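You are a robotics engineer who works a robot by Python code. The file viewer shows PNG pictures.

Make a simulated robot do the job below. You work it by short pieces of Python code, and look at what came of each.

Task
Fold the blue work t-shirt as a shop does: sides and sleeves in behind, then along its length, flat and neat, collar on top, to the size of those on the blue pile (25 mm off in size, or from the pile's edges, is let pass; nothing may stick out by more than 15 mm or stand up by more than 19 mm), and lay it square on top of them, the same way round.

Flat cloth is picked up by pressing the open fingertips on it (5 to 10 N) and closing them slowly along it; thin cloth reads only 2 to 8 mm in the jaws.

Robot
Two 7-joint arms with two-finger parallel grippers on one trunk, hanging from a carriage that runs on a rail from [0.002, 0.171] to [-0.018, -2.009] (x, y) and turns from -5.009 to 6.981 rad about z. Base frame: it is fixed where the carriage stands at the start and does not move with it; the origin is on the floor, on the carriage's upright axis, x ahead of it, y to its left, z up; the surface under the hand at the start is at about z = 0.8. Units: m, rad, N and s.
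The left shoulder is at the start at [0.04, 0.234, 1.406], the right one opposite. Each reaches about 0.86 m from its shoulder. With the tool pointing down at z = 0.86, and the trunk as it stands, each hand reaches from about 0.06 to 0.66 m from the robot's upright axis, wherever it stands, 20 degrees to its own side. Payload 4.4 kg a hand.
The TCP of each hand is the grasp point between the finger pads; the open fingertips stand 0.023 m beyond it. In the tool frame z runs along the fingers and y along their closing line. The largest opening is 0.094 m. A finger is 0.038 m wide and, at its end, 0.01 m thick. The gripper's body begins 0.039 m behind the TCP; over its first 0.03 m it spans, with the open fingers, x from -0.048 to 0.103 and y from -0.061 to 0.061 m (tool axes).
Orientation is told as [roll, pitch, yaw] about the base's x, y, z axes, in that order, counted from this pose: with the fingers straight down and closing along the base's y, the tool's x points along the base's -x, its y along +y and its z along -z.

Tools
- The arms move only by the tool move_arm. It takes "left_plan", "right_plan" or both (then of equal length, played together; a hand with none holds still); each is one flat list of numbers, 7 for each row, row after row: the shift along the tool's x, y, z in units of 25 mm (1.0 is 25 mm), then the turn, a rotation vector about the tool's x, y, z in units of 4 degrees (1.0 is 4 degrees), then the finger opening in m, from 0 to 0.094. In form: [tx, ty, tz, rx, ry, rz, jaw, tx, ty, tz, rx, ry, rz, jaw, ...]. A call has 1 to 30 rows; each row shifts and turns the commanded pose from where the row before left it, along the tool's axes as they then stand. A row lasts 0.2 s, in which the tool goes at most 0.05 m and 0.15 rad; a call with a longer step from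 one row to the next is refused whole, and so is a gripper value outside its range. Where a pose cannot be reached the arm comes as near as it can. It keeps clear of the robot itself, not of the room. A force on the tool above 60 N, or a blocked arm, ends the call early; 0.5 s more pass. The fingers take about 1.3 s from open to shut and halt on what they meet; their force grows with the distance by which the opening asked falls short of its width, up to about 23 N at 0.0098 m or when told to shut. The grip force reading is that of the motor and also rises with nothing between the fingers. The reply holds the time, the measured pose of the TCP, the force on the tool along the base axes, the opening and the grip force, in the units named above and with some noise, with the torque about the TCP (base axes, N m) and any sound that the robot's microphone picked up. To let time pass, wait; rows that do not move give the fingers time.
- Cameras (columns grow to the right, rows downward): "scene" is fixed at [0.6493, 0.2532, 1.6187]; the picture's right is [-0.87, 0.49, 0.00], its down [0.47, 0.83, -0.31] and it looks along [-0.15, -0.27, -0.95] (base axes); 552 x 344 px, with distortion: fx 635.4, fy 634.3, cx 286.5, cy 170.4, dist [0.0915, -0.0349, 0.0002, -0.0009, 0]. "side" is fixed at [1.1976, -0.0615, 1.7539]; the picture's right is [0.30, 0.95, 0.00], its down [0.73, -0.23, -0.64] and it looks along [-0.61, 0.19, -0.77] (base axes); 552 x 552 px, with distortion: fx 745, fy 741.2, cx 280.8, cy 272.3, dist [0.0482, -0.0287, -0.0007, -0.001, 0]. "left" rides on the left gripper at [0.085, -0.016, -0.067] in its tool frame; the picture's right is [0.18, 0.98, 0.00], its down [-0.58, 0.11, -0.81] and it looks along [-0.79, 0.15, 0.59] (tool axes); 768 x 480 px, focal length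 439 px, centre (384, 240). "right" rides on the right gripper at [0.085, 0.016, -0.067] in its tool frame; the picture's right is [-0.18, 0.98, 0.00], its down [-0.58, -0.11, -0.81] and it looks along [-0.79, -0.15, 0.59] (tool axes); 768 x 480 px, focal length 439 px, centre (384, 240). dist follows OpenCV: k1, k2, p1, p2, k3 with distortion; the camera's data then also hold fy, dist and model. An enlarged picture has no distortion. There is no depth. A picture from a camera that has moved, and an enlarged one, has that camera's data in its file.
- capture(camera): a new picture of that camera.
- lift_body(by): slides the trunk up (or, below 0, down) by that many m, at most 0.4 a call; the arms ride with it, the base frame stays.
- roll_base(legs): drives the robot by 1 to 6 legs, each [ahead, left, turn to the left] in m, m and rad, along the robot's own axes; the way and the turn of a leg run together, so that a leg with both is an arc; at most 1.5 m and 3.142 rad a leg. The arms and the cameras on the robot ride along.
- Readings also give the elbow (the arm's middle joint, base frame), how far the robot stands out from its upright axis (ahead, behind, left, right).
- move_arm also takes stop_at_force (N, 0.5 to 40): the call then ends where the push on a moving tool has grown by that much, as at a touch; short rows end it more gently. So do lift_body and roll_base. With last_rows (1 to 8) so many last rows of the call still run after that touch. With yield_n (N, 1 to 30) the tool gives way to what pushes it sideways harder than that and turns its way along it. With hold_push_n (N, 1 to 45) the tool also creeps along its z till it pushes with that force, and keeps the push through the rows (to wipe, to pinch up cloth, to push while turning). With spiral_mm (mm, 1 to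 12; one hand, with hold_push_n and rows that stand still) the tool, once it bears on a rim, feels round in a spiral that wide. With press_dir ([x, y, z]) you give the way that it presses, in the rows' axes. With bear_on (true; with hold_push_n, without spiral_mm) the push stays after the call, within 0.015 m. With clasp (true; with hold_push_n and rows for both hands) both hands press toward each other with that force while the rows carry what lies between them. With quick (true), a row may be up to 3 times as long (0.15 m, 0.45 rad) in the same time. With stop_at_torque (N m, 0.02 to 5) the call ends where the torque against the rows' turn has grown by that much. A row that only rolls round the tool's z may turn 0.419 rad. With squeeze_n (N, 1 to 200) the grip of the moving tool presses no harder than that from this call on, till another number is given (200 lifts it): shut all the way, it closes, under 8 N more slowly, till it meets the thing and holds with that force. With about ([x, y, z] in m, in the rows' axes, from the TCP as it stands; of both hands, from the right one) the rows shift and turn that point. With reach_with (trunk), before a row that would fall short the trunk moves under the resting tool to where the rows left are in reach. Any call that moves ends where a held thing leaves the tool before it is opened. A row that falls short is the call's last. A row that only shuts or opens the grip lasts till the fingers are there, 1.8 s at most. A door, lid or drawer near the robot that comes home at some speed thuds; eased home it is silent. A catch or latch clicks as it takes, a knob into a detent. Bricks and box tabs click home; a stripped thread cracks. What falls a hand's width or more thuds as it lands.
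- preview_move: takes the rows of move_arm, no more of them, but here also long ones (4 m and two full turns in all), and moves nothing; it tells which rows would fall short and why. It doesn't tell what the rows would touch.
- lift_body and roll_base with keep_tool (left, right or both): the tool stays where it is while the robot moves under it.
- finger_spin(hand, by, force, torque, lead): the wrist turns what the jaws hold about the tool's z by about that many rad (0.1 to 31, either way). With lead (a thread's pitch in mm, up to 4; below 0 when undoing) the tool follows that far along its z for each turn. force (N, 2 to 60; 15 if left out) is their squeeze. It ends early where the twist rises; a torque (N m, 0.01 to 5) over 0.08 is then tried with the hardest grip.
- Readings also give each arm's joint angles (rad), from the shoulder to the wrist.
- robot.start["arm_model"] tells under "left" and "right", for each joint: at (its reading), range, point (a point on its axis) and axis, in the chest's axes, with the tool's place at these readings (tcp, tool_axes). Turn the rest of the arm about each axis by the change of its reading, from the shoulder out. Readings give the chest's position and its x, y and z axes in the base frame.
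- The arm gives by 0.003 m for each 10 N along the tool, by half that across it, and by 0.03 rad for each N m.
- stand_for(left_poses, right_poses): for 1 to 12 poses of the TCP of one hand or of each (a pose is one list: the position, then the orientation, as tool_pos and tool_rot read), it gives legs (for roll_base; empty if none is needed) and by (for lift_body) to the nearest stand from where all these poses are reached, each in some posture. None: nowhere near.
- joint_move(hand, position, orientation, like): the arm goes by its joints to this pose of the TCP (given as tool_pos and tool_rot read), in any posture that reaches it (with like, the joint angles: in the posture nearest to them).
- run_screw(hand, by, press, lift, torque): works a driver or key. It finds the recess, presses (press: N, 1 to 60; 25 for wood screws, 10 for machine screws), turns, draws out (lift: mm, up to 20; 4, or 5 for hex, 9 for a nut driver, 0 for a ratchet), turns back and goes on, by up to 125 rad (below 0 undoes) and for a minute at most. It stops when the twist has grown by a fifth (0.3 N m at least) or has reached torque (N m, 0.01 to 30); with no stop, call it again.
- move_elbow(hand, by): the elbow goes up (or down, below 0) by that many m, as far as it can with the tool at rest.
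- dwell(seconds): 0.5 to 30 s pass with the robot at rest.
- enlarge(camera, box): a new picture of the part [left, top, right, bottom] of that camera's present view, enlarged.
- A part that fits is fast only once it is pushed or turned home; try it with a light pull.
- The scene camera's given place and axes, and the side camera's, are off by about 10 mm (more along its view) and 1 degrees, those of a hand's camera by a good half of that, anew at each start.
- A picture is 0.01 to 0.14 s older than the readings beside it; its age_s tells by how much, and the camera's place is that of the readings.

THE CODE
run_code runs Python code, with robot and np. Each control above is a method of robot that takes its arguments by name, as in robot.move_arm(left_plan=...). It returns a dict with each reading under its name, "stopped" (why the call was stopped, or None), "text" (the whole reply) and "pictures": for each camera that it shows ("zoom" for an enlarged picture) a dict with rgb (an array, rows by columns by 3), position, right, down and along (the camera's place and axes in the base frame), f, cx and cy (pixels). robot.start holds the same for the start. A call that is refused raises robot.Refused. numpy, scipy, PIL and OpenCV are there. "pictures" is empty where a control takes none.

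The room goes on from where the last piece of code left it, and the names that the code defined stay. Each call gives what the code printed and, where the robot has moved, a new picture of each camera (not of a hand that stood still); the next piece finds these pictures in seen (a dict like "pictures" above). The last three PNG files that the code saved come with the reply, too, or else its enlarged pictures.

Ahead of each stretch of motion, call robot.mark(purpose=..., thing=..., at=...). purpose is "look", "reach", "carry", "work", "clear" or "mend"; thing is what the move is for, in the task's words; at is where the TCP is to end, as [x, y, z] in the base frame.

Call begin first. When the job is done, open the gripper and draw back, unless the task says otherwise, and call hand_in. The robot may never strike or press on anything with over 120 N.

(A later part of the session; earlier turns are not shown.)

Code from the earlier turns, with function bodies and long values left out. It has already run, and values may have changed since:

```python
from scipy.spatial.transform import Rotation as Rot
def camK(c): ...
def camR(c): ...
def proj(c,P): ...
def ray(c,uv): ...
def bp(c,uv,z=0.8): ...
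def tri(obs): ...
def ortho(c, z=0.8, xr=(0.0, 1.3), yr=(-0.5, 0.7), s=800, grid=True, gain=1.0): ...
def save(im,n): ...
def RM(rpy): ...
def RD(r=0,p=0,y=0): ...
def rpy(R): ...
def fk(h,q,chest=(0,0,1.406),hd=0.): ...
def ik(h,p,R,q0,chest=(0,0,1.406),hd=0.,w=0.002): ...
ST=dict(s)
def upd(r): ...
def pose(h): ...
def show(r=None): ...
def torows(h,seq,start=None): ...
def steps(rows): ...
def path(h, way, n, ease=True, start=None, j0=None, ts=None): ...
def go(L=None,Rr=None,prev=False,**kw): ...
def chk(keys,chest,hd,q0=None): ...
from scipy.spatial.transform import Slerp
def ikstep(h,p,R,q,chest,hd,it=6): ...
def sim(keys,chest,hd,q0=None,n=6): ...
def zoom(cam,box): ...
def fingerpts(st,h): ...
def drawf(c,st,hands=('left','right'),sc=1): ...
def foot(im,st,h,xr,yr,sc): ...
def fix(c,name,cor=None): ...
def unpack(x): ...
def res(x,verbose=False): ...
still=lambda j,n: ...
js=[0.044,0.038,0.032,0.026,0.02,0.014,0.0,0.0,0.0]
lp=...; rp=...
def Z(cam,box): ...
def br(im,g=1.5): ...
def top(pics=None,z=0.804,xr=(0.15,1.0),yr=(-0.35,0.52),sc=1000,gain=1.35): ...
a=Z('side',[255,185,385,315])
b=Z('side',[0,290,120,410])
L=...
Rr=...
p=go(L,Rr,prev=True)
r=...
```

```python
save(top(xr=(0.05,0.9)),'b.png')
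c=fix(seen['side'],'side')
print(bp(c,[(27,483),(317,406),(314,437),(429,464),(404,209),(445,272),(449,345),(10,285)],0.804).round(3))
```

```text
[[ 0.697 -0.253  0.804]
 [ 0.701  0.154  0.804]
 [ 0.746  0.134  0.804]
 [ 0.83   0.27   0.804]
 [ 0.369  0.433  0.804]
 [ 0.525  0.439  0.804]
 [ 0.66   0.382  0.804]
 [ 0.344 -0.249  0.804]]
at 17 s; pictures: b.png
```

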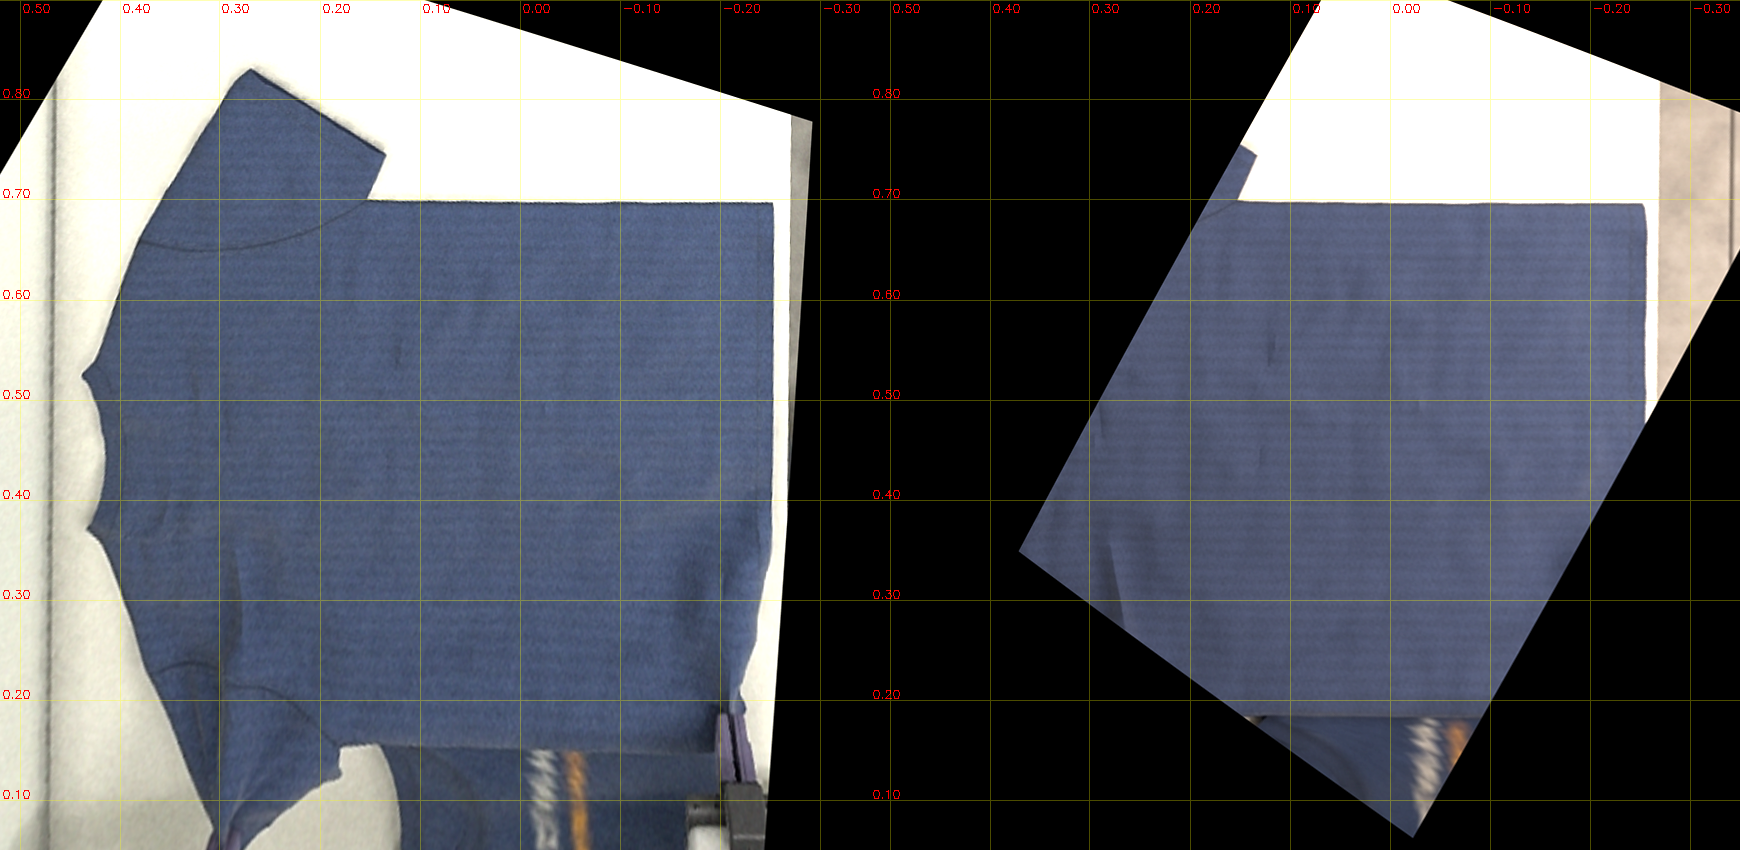

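```python
def atA(A,R,loc=(-0.019,0,0.023)): return np.array(A)-R@np.array(loc)
def W(A,R,j=0,loc=(-0.019,0,0.023)): return (atA(A,R,loc),R,j)
ts=[1,2,3,4]
L=path('left',[W((0.21,0.267,0.94),RD(0,5,0)),W((0.31,0.266,0.972),RD(0,15,0)),W((0.40,0.265,0.932),RD(0,30,0)),W((0.452,0.265,0.865),RD(0,46,0))],18,j0=0,ts=ts)
Rr=path('right',[W((0.288,-0.197,0.892),RD(0,2,0)),W((0.315,-0.198,0.893),RD(0,15,0)),W((0.343,-0.199,0.866),RD(0,31,0)),W((0.357,-0.20,0.838),RD(0,46,0))],18,j0=0,ts=ts)
p=go(L,Rr,prev=True)
```

```text
{'left_plan': (np.float64(0.0328), np.float64(0.073), 18), 'right_plan': (np.float64(0.013), np.float64(0.078), 18)}
every row is in reach
at 17 s; pictures: scene, side
```

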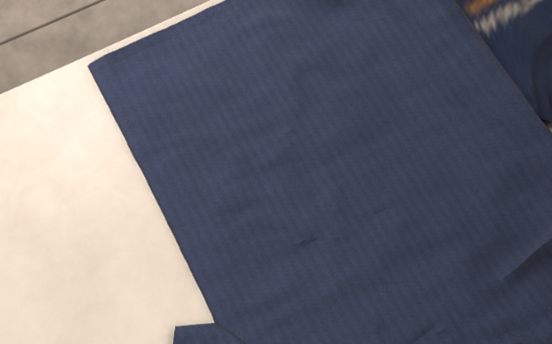

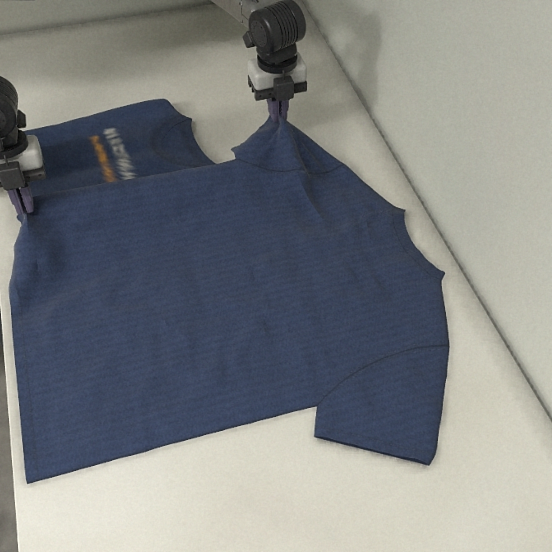

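```python
robot.mark(purpose='work',thing='near side and sleeve of the blue work t-shirt: fold over',at=[float(v) for v in L[-1][0]])
r=go(L,Rr)
save(top(xr=(0.15,0.9)),'b.png')
```

```text
{'left_plan': (np.float64(0.0328), np.float64(0.073), 18), 'right_plan': (np.float64(0.013), np.float64(0.078), 18)}
t 21.3 stopped None base [-0.0022, -0.2133, -0.262] chest [-0.0023, -0.2152, 1.306]
  left [0.4555, 0.2636, 0.8936] [-0.3, 46.2, -0.4] F [1.8, -0.5, -1.7] w 0.0039 g 23.1 elb [0.274, 0.287, 1.138] q [0.389, 1.086, -0.682, 1.161, 1.372, -1.981, 0.171]
  right [0.3597, -0.2002, 0.8676] [0.5, 46.0, 0.2] F [-1.2, 0.7, -1.9] w 0.0039 g 22.4 elb [0.268, -0.436, 1.072] q [0.864, -0.164, -1.487, 0.972, 1.518, -1.84, 0.937]
at 22 s; pictures: scene, right, left, side, b.png
```

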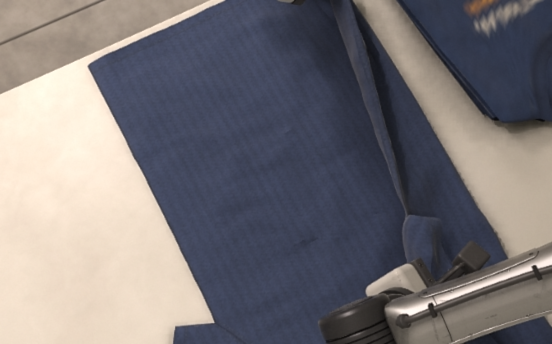

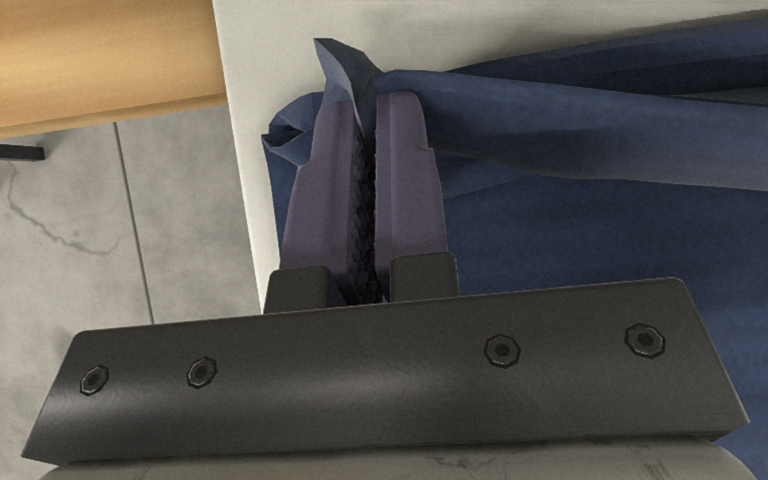

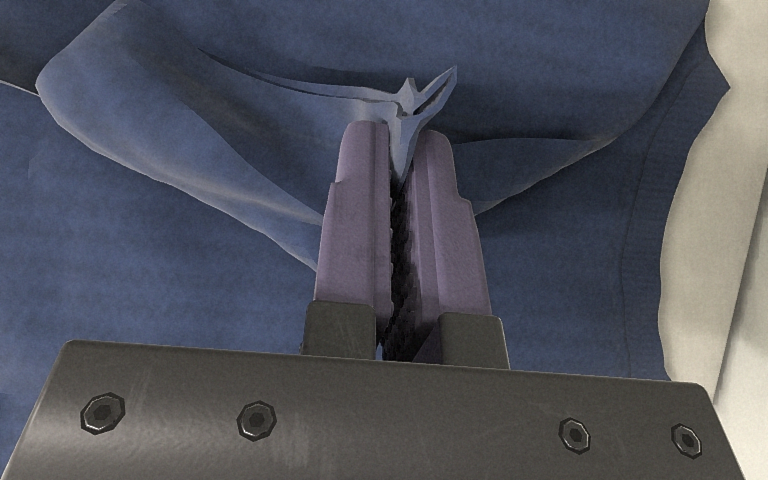

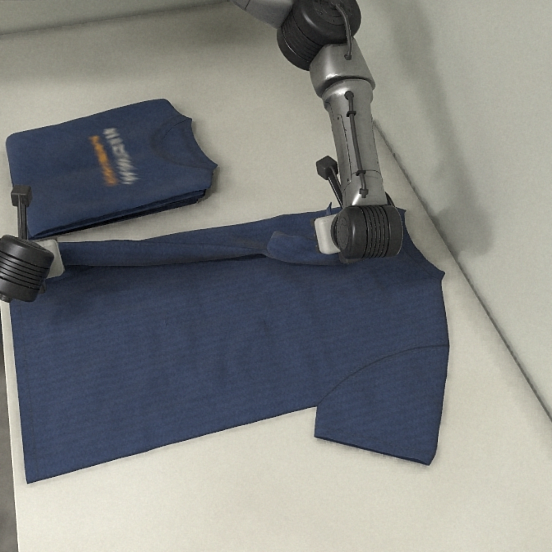

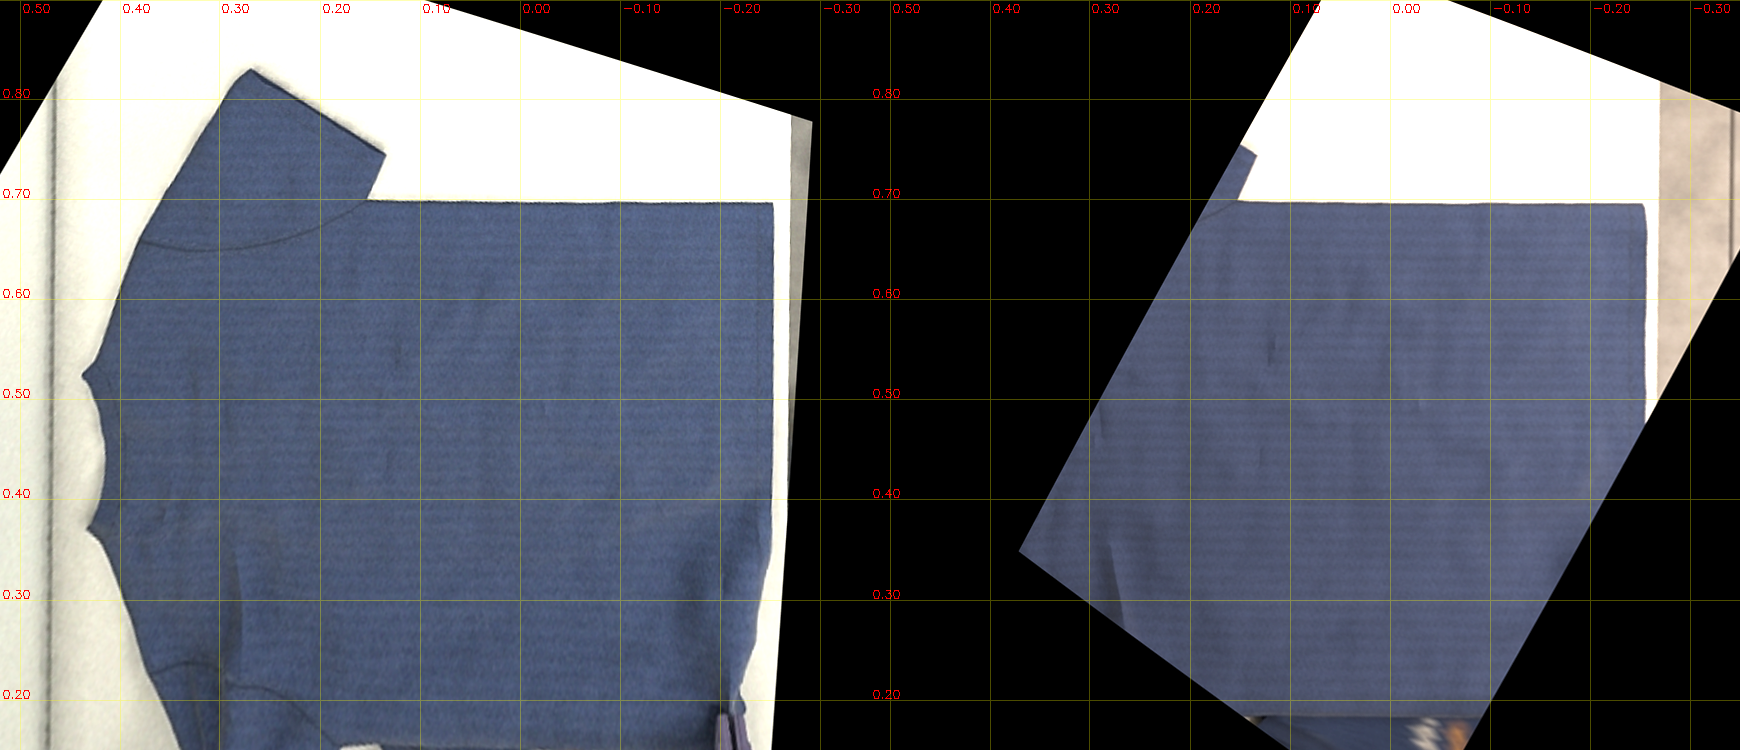

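```python
print(r['pictures'].keys())
save(top(xr=(0.2,0.75)),'b.png')
a=Z('side',[200,160,420,320]);b=Z('side',[0,180,220,340])
save(br(np.hstack([b['rgb'],a['rgb']])),'a.png')
a=Z('scene',[280,0,552,170]);b=Z('scene',[280,170,552,344])
save(br(np.vstack([a['rgb'],b['rgb']])),'c.png')
```

```text
dict_keys([])
at 22 s; pictures: b.png, a.png, c.png
```

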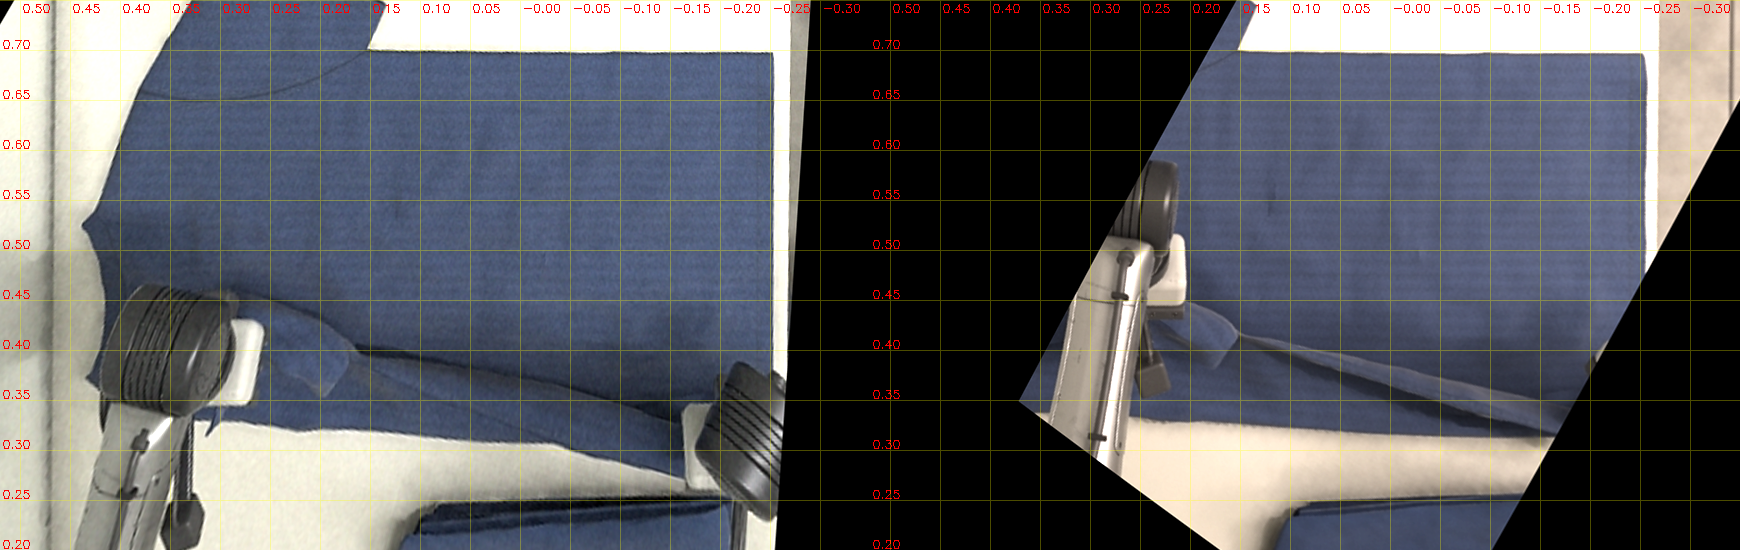

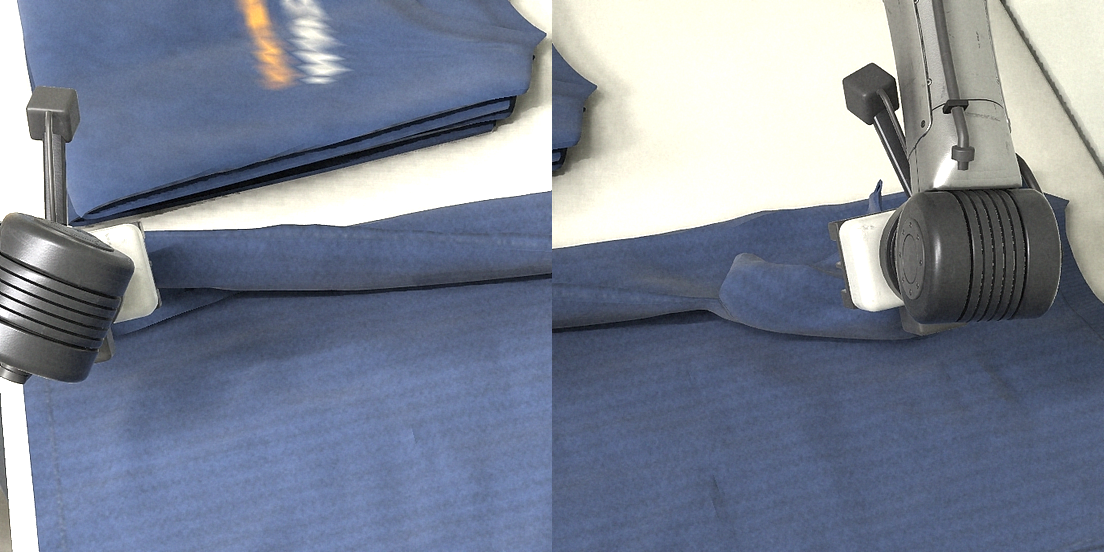

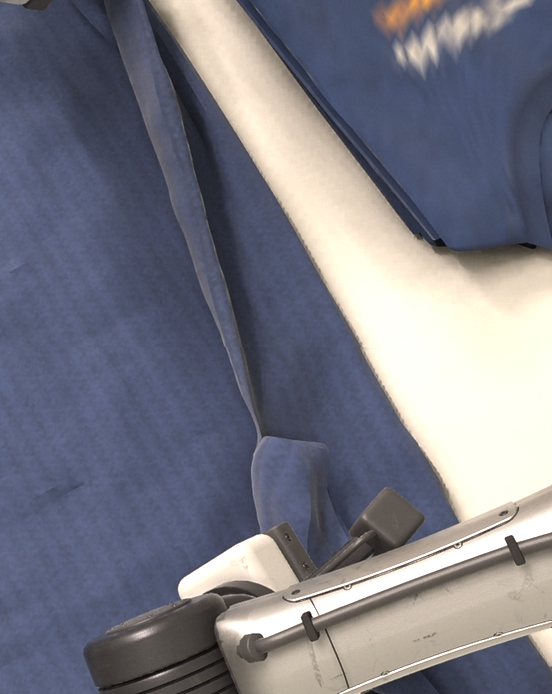

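```python
for tl,tr in((50,60),(56,66),(62,72)):
    L=path('left',[W((0.39,0.265,0.915),RD(0,44,0)),W((0.412,0.265,0.875),RD(0,tl,0))],9,j0=0,ts=[1,2])
    Rr=path('right',[W((0.352,-0.20,0.842),RD(0,(46+tr)/2,0)),W((0.356,-0.20,0.838),RD(0,tr,0))],9,j0=0,ts=[1,2])
    print(tl,tr);p=go(L,Rr,prev=True)
```

```text
50 60
{'left_plan': (np.float64(0.0237), np.float64(0.028), 9), 'right_plan': (np.float64(0.0026), np.float64(0.034), 9)}
every row is in reach
56 66
{'left_plan': (np.float64(0.0238), np.float64(0.056), 9), 'right_plan': (np.float64(0.0029), np.float64(0.049), 9)}
right hand would fall short: row 9 (row 9: joint 2, 6 at its end (1 is at the shoulder); short by 0.004 m and 0.035 rad; the last pose is in reach with the trunk moved by -0.15 m; with reach_with the robot looks for a place from which the rows are in reach)
62 72
{'left_plan': (np.float64(0.0238), np.float64(0.085), 9), 'right_plan': (np.float64(0.0033), np.float64(0.063), 9)}
right hand would fall short: row 7, 8, 9 (row 7: joint 2, 6 at its end (1 is at the shoulder); short by 0.003 m and 0.035 rad; the last pose is in reach with the trunk moved by -0.2 m; with reach_with the robot looks for a place from which the rows are in reach)
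at 22 s; pictures: scene, side
```

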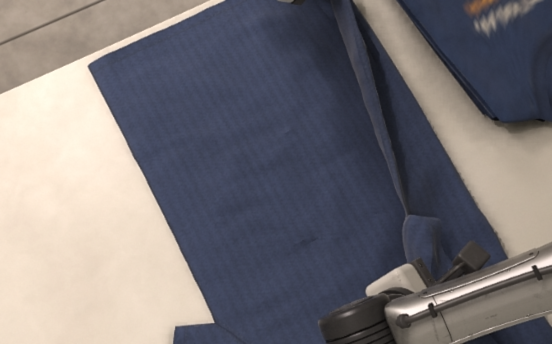

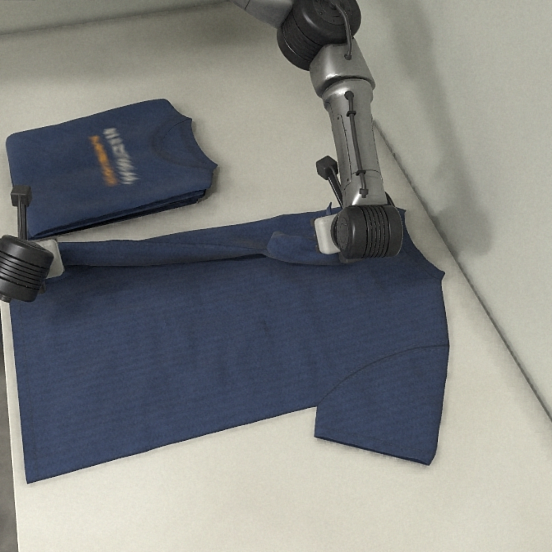

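```python
L=path('left',[W((0.40,0.265,0.915),RD(0,50,0)),W((0.422,0.265,0.885),RD(0,62,0))],9,j0=0,ts=[1.2,2])
Rr=path('right',[W((0.354,-0.20,0.842),RD(0,55,0)),W((0.358,-0.20,0.838),RD(0,62,0))],9,j0=0,ts=[1.2,2])
robot.mark(purpose='work',thing='near side and sleeve of the blue work t-shirt: fold over',at=[float(v) for v in L[-1][0]])
r=go(L,Rr)
def cap(*n): return {k:robot.capture(camera=k)['pictures'][k] for k in (n or ('side','scene'))}
save(top(cap(),xr=(0.2,0.75)),'b.png')
```

```text
{'left_plan': (np.float64(0.0193), np.float64(0.063), 9), 'right_plan': (np.float64(0.0029), np.float64(0.04), 9)}
t 24.3 stopped None base [-0.0022, -0.2133, -0.262] chest [-0.0023, -0.2151, 1.3062]
  left [0.433, 0.2659, 0.9133] [0.5, 62.1, 0.6] F [1.0, 0.8, -1.1] w 0.0039 g 22.9 elb [0.312, 0.283, 1.181] q [0.787, 1.145, -1.398, 1.084, 1.726, -2.012, 0.168]
  right [0.3697, -0.1994, 0.8661] [-0.9, 61.9, -0.5] F [-1.7, 0.1, -1.8] w 0.0039 g 23.0 elb [0.272, -0.358, 1.096] q [0.897, -0.38, -1.585, 0.442, 1.705, -2.005, 0.677]
at 25 s; pictures: scene, right, left, side, b.png
```

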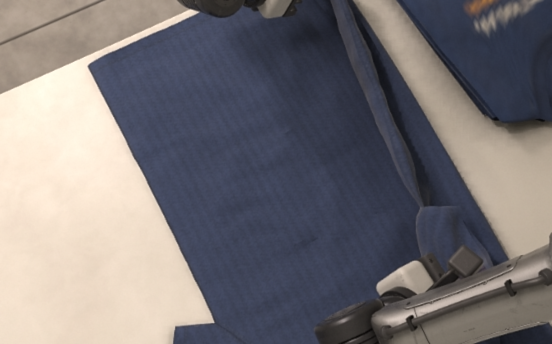

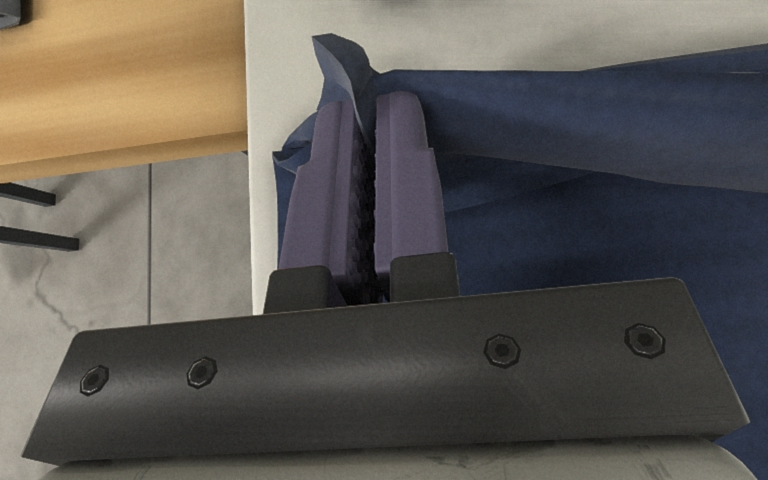

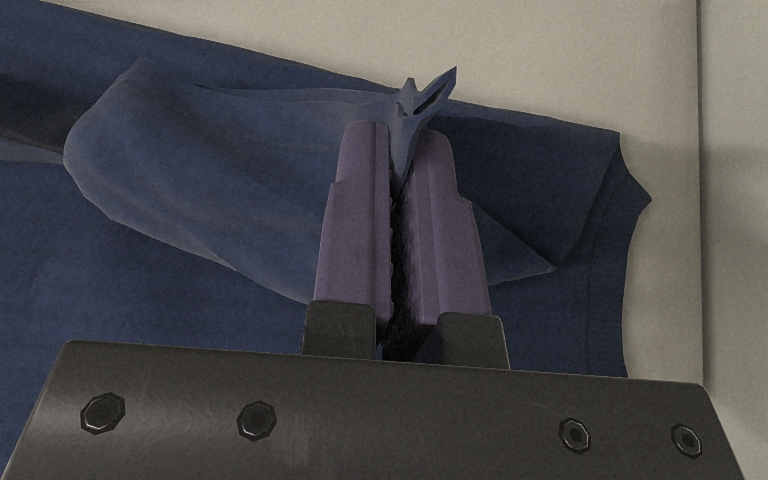

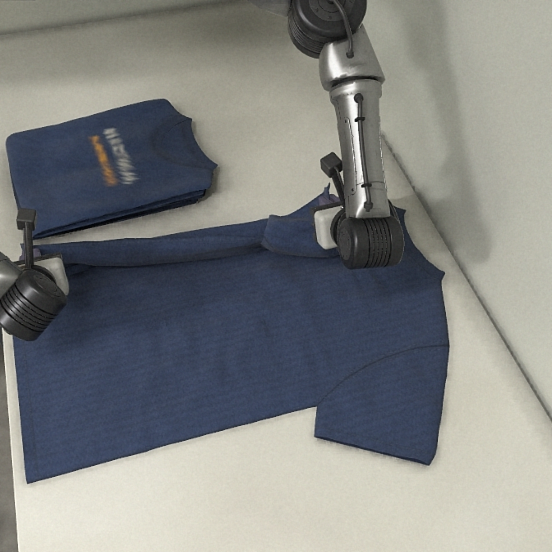

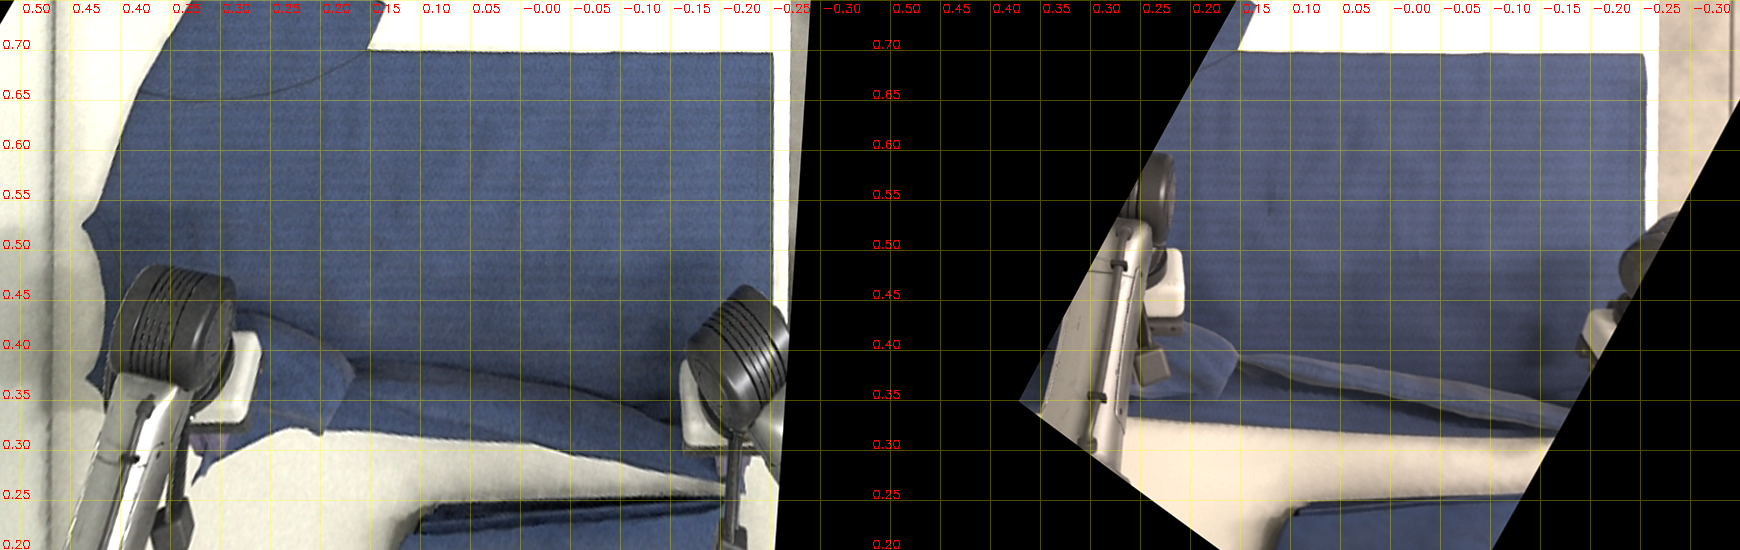

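```python
cl=fix(seen['left'],'left');cr=fix(seen['right'],'right');cs=fix(seen['side'],'side');cc=fix(seen['scene'],'scene')
print('fold by left cam',bp(cl,[(45,2),(200,35),(380,78),(500,108),(619,131),(651,199)],0.806).round(3))
print('fold by right cam',bp(cr,[(767,44),(590,68),(274,155),(278,260)],0.806).round(3))
a=Z('side',[220,160,380,290]);b=Z('side',[0,200,200,330]);c=Z('scene',[390,170,540,320])
save(br(np.hstack([b['rgb'],a['rgb']])),'a.png'); save(br(c['rgb']),'c.png')
```

```text
fold by left cam [[0.32  0.112 0.806]
 [0.322 0.182 0.806]
 [0.328 0.273 0.806]
 [0.333 0.34  0.806]
 [0.335 0.413 0.806]
 [0.372 0.433 0.806]]
fold by right cam [[ 0.311 -0.064  0.806]
 [ 0.31  -0.124  0.806]
 [ 0.326 -0.252  0.806]
 [ 0.37  -0.252  0.806]]
at 25 s; pictures: a.png, c.png
```

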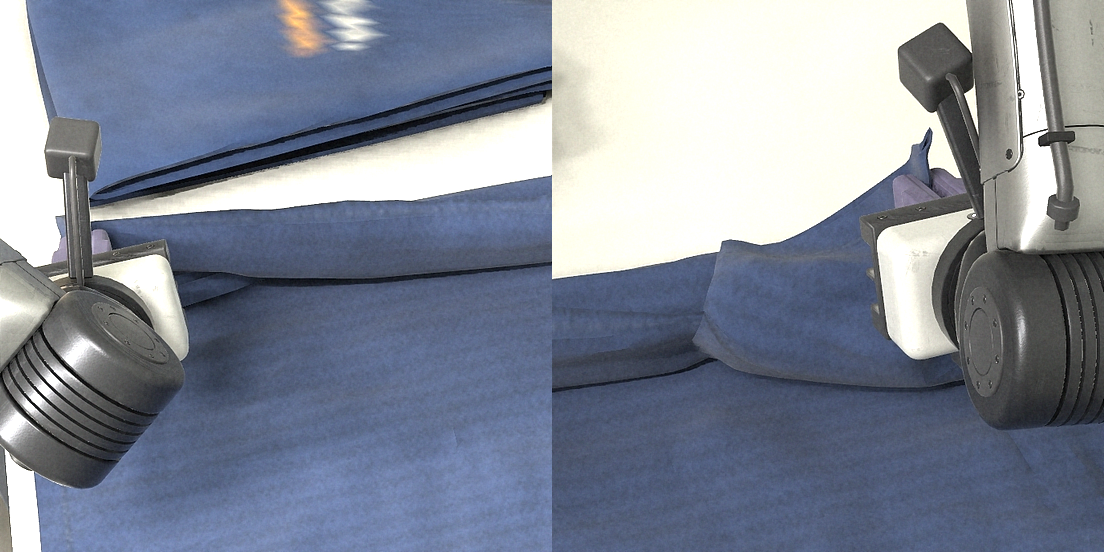

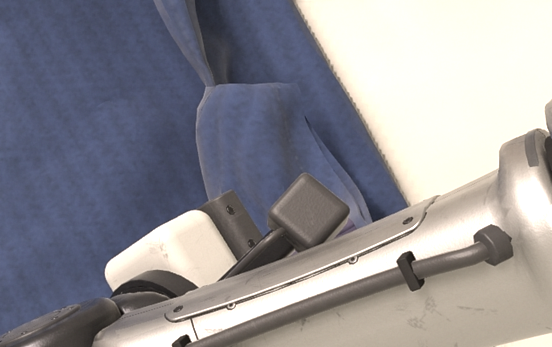

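```python
def Rze(z,e):
    z=np.array(z,float);z/=np.linalg.norm(z);x=np.array(e,float);x=x-z*(z@x);x/=np.linalg.norm(x)
    return np.c_[x,np.cross(z,x),z]
def sl(Ra,Rb,u): return Slerp([0,1],Rot.from_matrix([Ra,Rb]))(u).as_matrix()
TIP=(0,0,0.023)
def T(A,R,j=0): return W(A,R,j,TIP)
def tip(h): p,R=pose(h); return p+R@np.array(TIP)
print(tip('left'),tip('right'))
RLf=Rze((-0.15,0.8,-0.57),(1,0,0.2)); RRf=Rze((-0.34,0.77,-0.54),(0.94,0.28,-0.1))
Rl0=pose('left')[1];Rr0=pose('right')[1]
print(np.degrees(Rot.from_matrix(Rl0.T@RLf).magnitude()),np.degrees(Rot.from_matrix(Rr0.T@RRf).magnitude()))
for u in(.25,.5,.75,1): print(sl(Rl0,RLf,u).T.round(2).tolist(),sl(Rr0,RRf,u).T.round(2).tolist())
keys={'left':[T((0.33,0.268,0.965),sl(Rl0,RLf,.25)),T((0.295,0.27,0.955),sl(Rl0,RLf,.45)),T((0.39,0.27,0.895),sl(Rl0,RLf,.75)),T((0.485,0.27,0.835),RLf)],
'right':[T((0.33,-0.195,0.872),sl(Rr0,RRf,.25)),T((0.315,-0.193,0.87),sl(Rr0,RRf,.45)),T((0.345,-0.19,0.85),sl(Rr0,RRf,.75)),T((0.382,-0.188,0.83),RRf)]}
sim(keys,ST['chest position'],-0.265)
ts=[1.1,1.9,3.1,4.1]
L=path('left',keys['left'],26,j0=0,ts=ts);Rr=path('right',keys['right'],26,j0=0,ts=ts)
p=go(L,Rr,prev=True)
```

```text
[0.41267154 0.26590372 0.90254111] [ 0.34941508 -0.19958543  0.85526084]
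141.63572012999865 140.81381292102182
[[-0.16, 0.44, 0.89], [0.42, 0.84, -0.34], [-0.89, 0.32, -0.31]] [[-0.17, 0.48, 0.86], [0.37, 0.84, -0.4], [-0.91, 0.25, -0.32]]
[[0.3, 0.66, 0.69], [0.62, 0.42, -0.67], [-0.73, 0.63, -0.28]] [[0.28, 0.73, 0.62], [0.53, 0.42, -0.74], [-0.8, 0.53, -0.27]]
[[0.73, 0.57, 0.37], [0.52, -0.11, -0.85], [-0.44, 0.81, -0.38]] [[0.7, 0.68, 0.24], [0.42, -0.11, -0.9], [-0.58, 0.73, -0.36]]
[[0.97, 0.22, 0.05], [0.16, -0.55, -0.82], [-0.15, 0.81, -0.57]] [[0.94, 0.32, -0.13], [0.08, -0.55, -0.83], [-0.34, 0.77, -0.54]]
  l [0.351 0.261 0.972] [-47.  62. -70.] err 0.000 0.00 max 0.000 q [ 1.25  1.33 -2.05  1.61  1.72 -2.01 -0.15] elb [0.29 0.32 1.26] ymax 0.32
  l [0.313 0.257 0.961] [ -66.   48. -108.] err 0.000 0.00 max 0.000 q [ 1.24  1.33 -2.14  1.81  1.5  -2.   -0.46] elb [0.29 0.32 1.25] ymax 0.32
  l [0.4   0.251 0.904] [ -66.   22. -142.] err 0.000 0.00 max 0.000 q [ 1.23  1.12 -2.21  1.66  1.18 -1.85 -1.18] elb [0.35 0.27 1.23] ymax 0.31
  l [0.488 0.251 0.848] [ -55.    3. -167.] err 0.000 0.00 max 0.000 q [ 1.23  1.   -2.24  1.45  1.   -1.5  -1.8 ] elb [0.37 0.24 1.21] ymax 0.26
  r [ 0.351 -0.201  0.879] [-51.  59. -71.] err 0.000 0.00 max 0.000 q [ 0.84 -0.2  -1.48  0.71  1.93 -1.93  1.43] elb [ 0.26 -0.42  1.07] ymax -0.37
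  r [ 0.334 -0.204  0.876] [ -68.   43. -105.] err 0.000 0.00 max 0.000 q [ 0.77 -0.03 -1.42  0.96  2.03 -1.72  1.98] elb [ 0.24 -0.48  1.04] ymax -0.43
  r [ 0.358 -0.207  0.858] [ -68.   14. -136.] err 0.000 0.00 max 0.000 q [ 0.74  0.1  -1.4   1.1   2.04 -1.36  2.64] elb [ 0.22 -0.53  1.03] ymax -0.49
  r [ 0.39  -0.206  0.842] [ -57.   -7. -161.] err 0.000 0.00 max 0.000 q [ 1.09  0.1  -2.01  1.2   2.56 -0.77  3.  ] elb [ 0.29 -0.54  1.12] ymax -0.53
{'left_plan': (np.float64(0.0212), np.float64(0.122), 26), 'right_plan': (np.float64(0.0061), np.float64(0.122), 26)}
every row is in reach
at 25 s; pictures: scene, side
```

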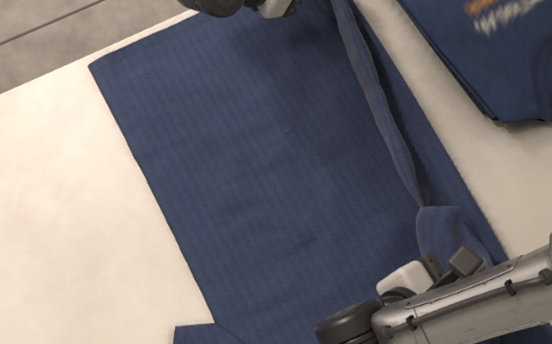

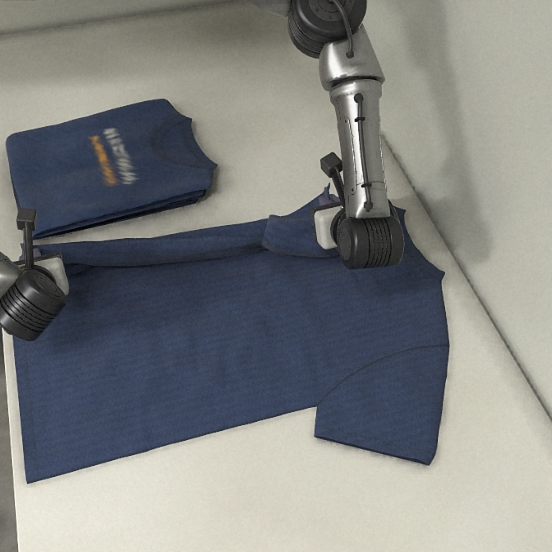

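```python
BODY=np.array([[x,y,z] for x in(-.026,.026) for y in(-.053,.053) for z in(-.039,-.09)]+[[-.048,y,z] for y in(-.018,.018) for z in(-.039,-.075)]+[[x,y,z] for x in(.067,.103) for y in(-.034,.034) for z in(-.05,-.087)])
def clear(seq):
    m=[];
    for p,R,j in seq:
        F=np.array([[x,sg*(j/2+y),z] for sg in(-1,1) for x in(-.019,.019) for y,z in((.01,.023),(.013,0),(.015,-.025))])
        B=p+BODY@R.T; Fw=p+F@R.T; w=p-0.162*R[:,2]
        m.append((B[:,2].min(),Fw[:,2].min(),w[2]-0.065,max(B[:,1].max(),w[1]+0.065)))
    m=np.array(m); return 'body z %.3f finger z %.3f wrist z %.3f ymax %.3f'%(*m[:,:3].min(0),m[:,3].max())
Rm=Rze((-0.72,0.5,-0.48),(0.15,0.75,0.62))
keys={'left':[T((0.335,0.267,0.96),sl(Rl0,Rm,.5)),T((0.268,0.268,0.958),Rm),T((0.311,0.268,0.95),sl(Rm,RLf,.25)),T((0.39,0.268,0.885),sl(Rm,RLf,.65)),T((0.482,0.268,0.835),RLf)],
'right':[T((0.325,-0.2,0.868),sl(Rr0,Rm,.5)),T((0.30,-0.201,0.868),Rm),T((0.314,-0.202,0.863),sl(Rm,RRf,.25)),T((0.345,-0.203,0.846),sl(Rm,RRf,.65)),T((0.378,-0.203,0.83),RRf)]}
ts=[1.1,2.1,2.8,3.9,5.1]
L=path('left',keys['left'],27,j0=0,ts=ts);Rr=path('right',keys['right'],27,j0=0,ts=ts)
print(clear(L));print(clear(Rr))
p=go(L,Rr,prev=True)
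if 'every row' in p['text']:
    robot.mark(purpose='mend',thing='near side and sleeve of the blue work t-shirt: lay the fold on its line',at=[float(v) for v in L[-1][0]])
    r=go(L,Rr); save(top(cap(),xr=(0.2,0.75)),'b.png')
```

```text
body z 0.826 finger z 0.826 wrist z 0.876 ymax 0.329
body z 0.816 finger z 0.819 wrist z 0.865 ymax -0.138
{'left_plan': (np.float64(0.0221), np.float64(0.138), 27), 'right_plan': (np.float64(0.0081), np.float64(0.138), 27)}
every row is in reach
{'left_plan': (np.float64(0.0221), np.float64(0.138), 27), 'right_plan': (np.float64(0.0081), np.float64(0.138), 27)}
t 30.5 stopped None base [-0.0022, -0.2133, -0.262] chest [-0.0023, -0.2151, 1.3074]
  left [0.4856, 0.2492, 0.8484] [-54.5, 3.1, -167.2] F [-0.1, -1.1, -1.0] w 0.0039 g 22.6 elb [0.334, 0.262, 1.178] q [0.922, 1.073, -1.77, 1.464, 0.806, -1.649, -1.899]
  right [0.3862, -0.2209, 0.8417] [-57.0, -7.4, -160.7] F [-4.1, -1.5, 0.3] w 0.0036 g 23.1 elb [0.279, -0.56, 1.115] q [1.065, 0.143, -1.967, 1.222, 2.487, -0.798, 3.019]
at 31 s; pictures: scene, right, left, side, b.png
```

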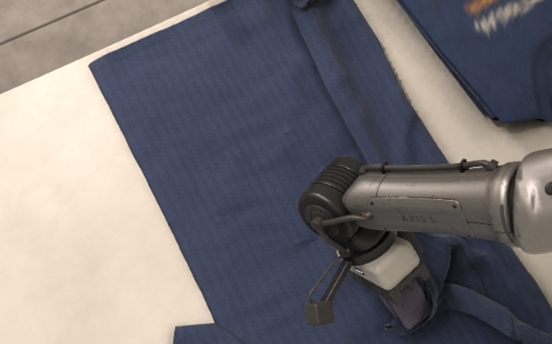

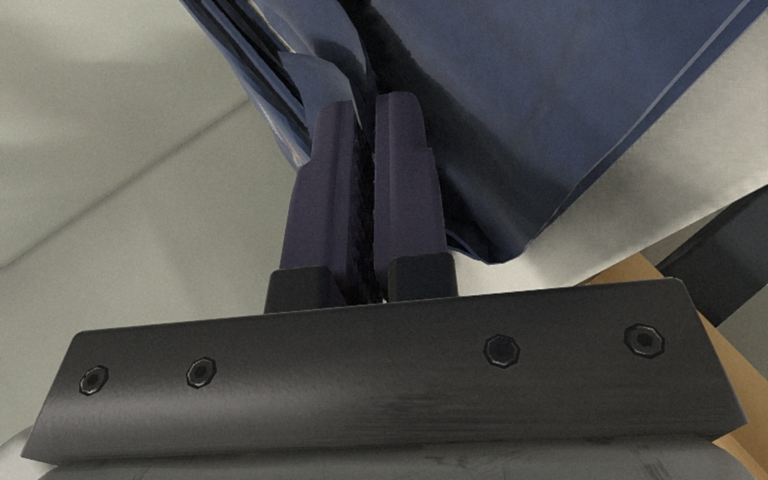

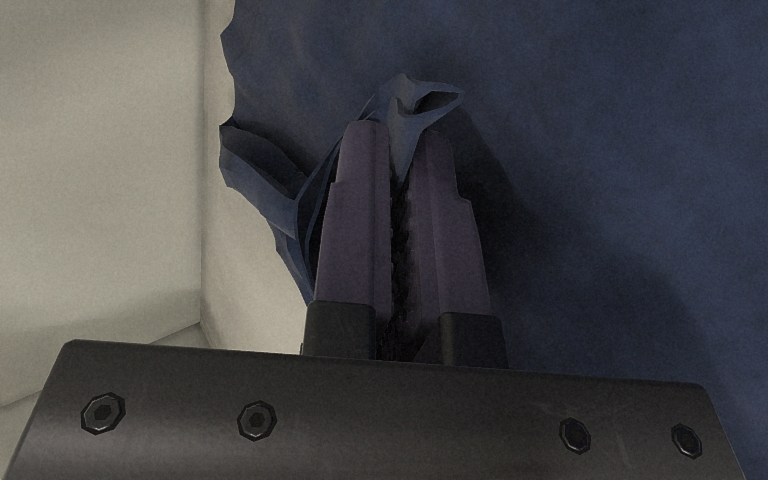

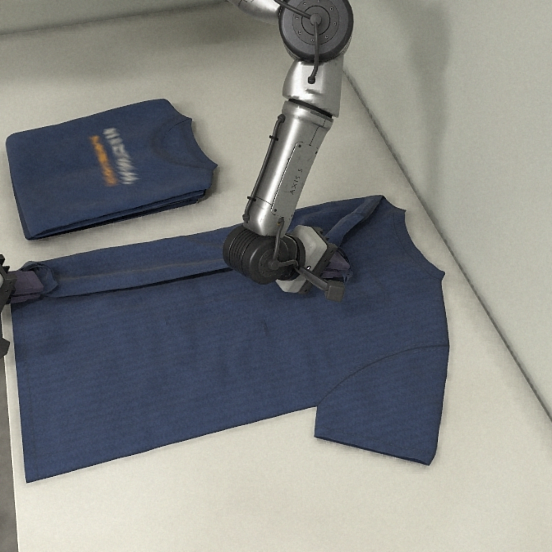

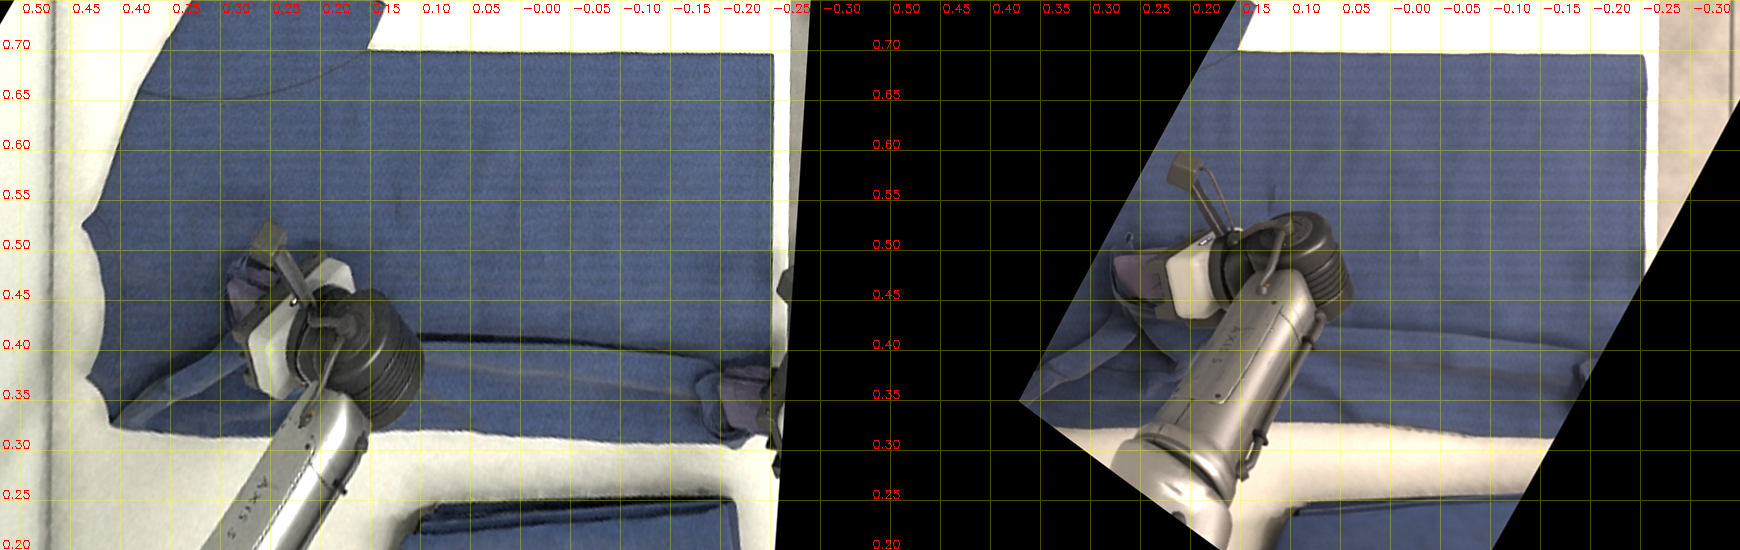

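```python
a=Z('side',[290,180,410,300]);b=Z('side',[0,230,110,340]);c=Z('scene',[380,220,552,344]);d=Z('scene',[260,0,420,100])
save(br(np.hstack([b['rgb'],a['rgb']]),1.7),'a.png'); save(br(np.vstack([c['rgb'],d['rgb']]),1.7),'c.png')
save(br(np.hstack([seen['left']['rgb'][::-1,::-1],seen['right']['rgb'][::-1,::-1]]),2.2),'d.png')
```

```text
at 32 s; pictures: a.png, c.png, d.png
```

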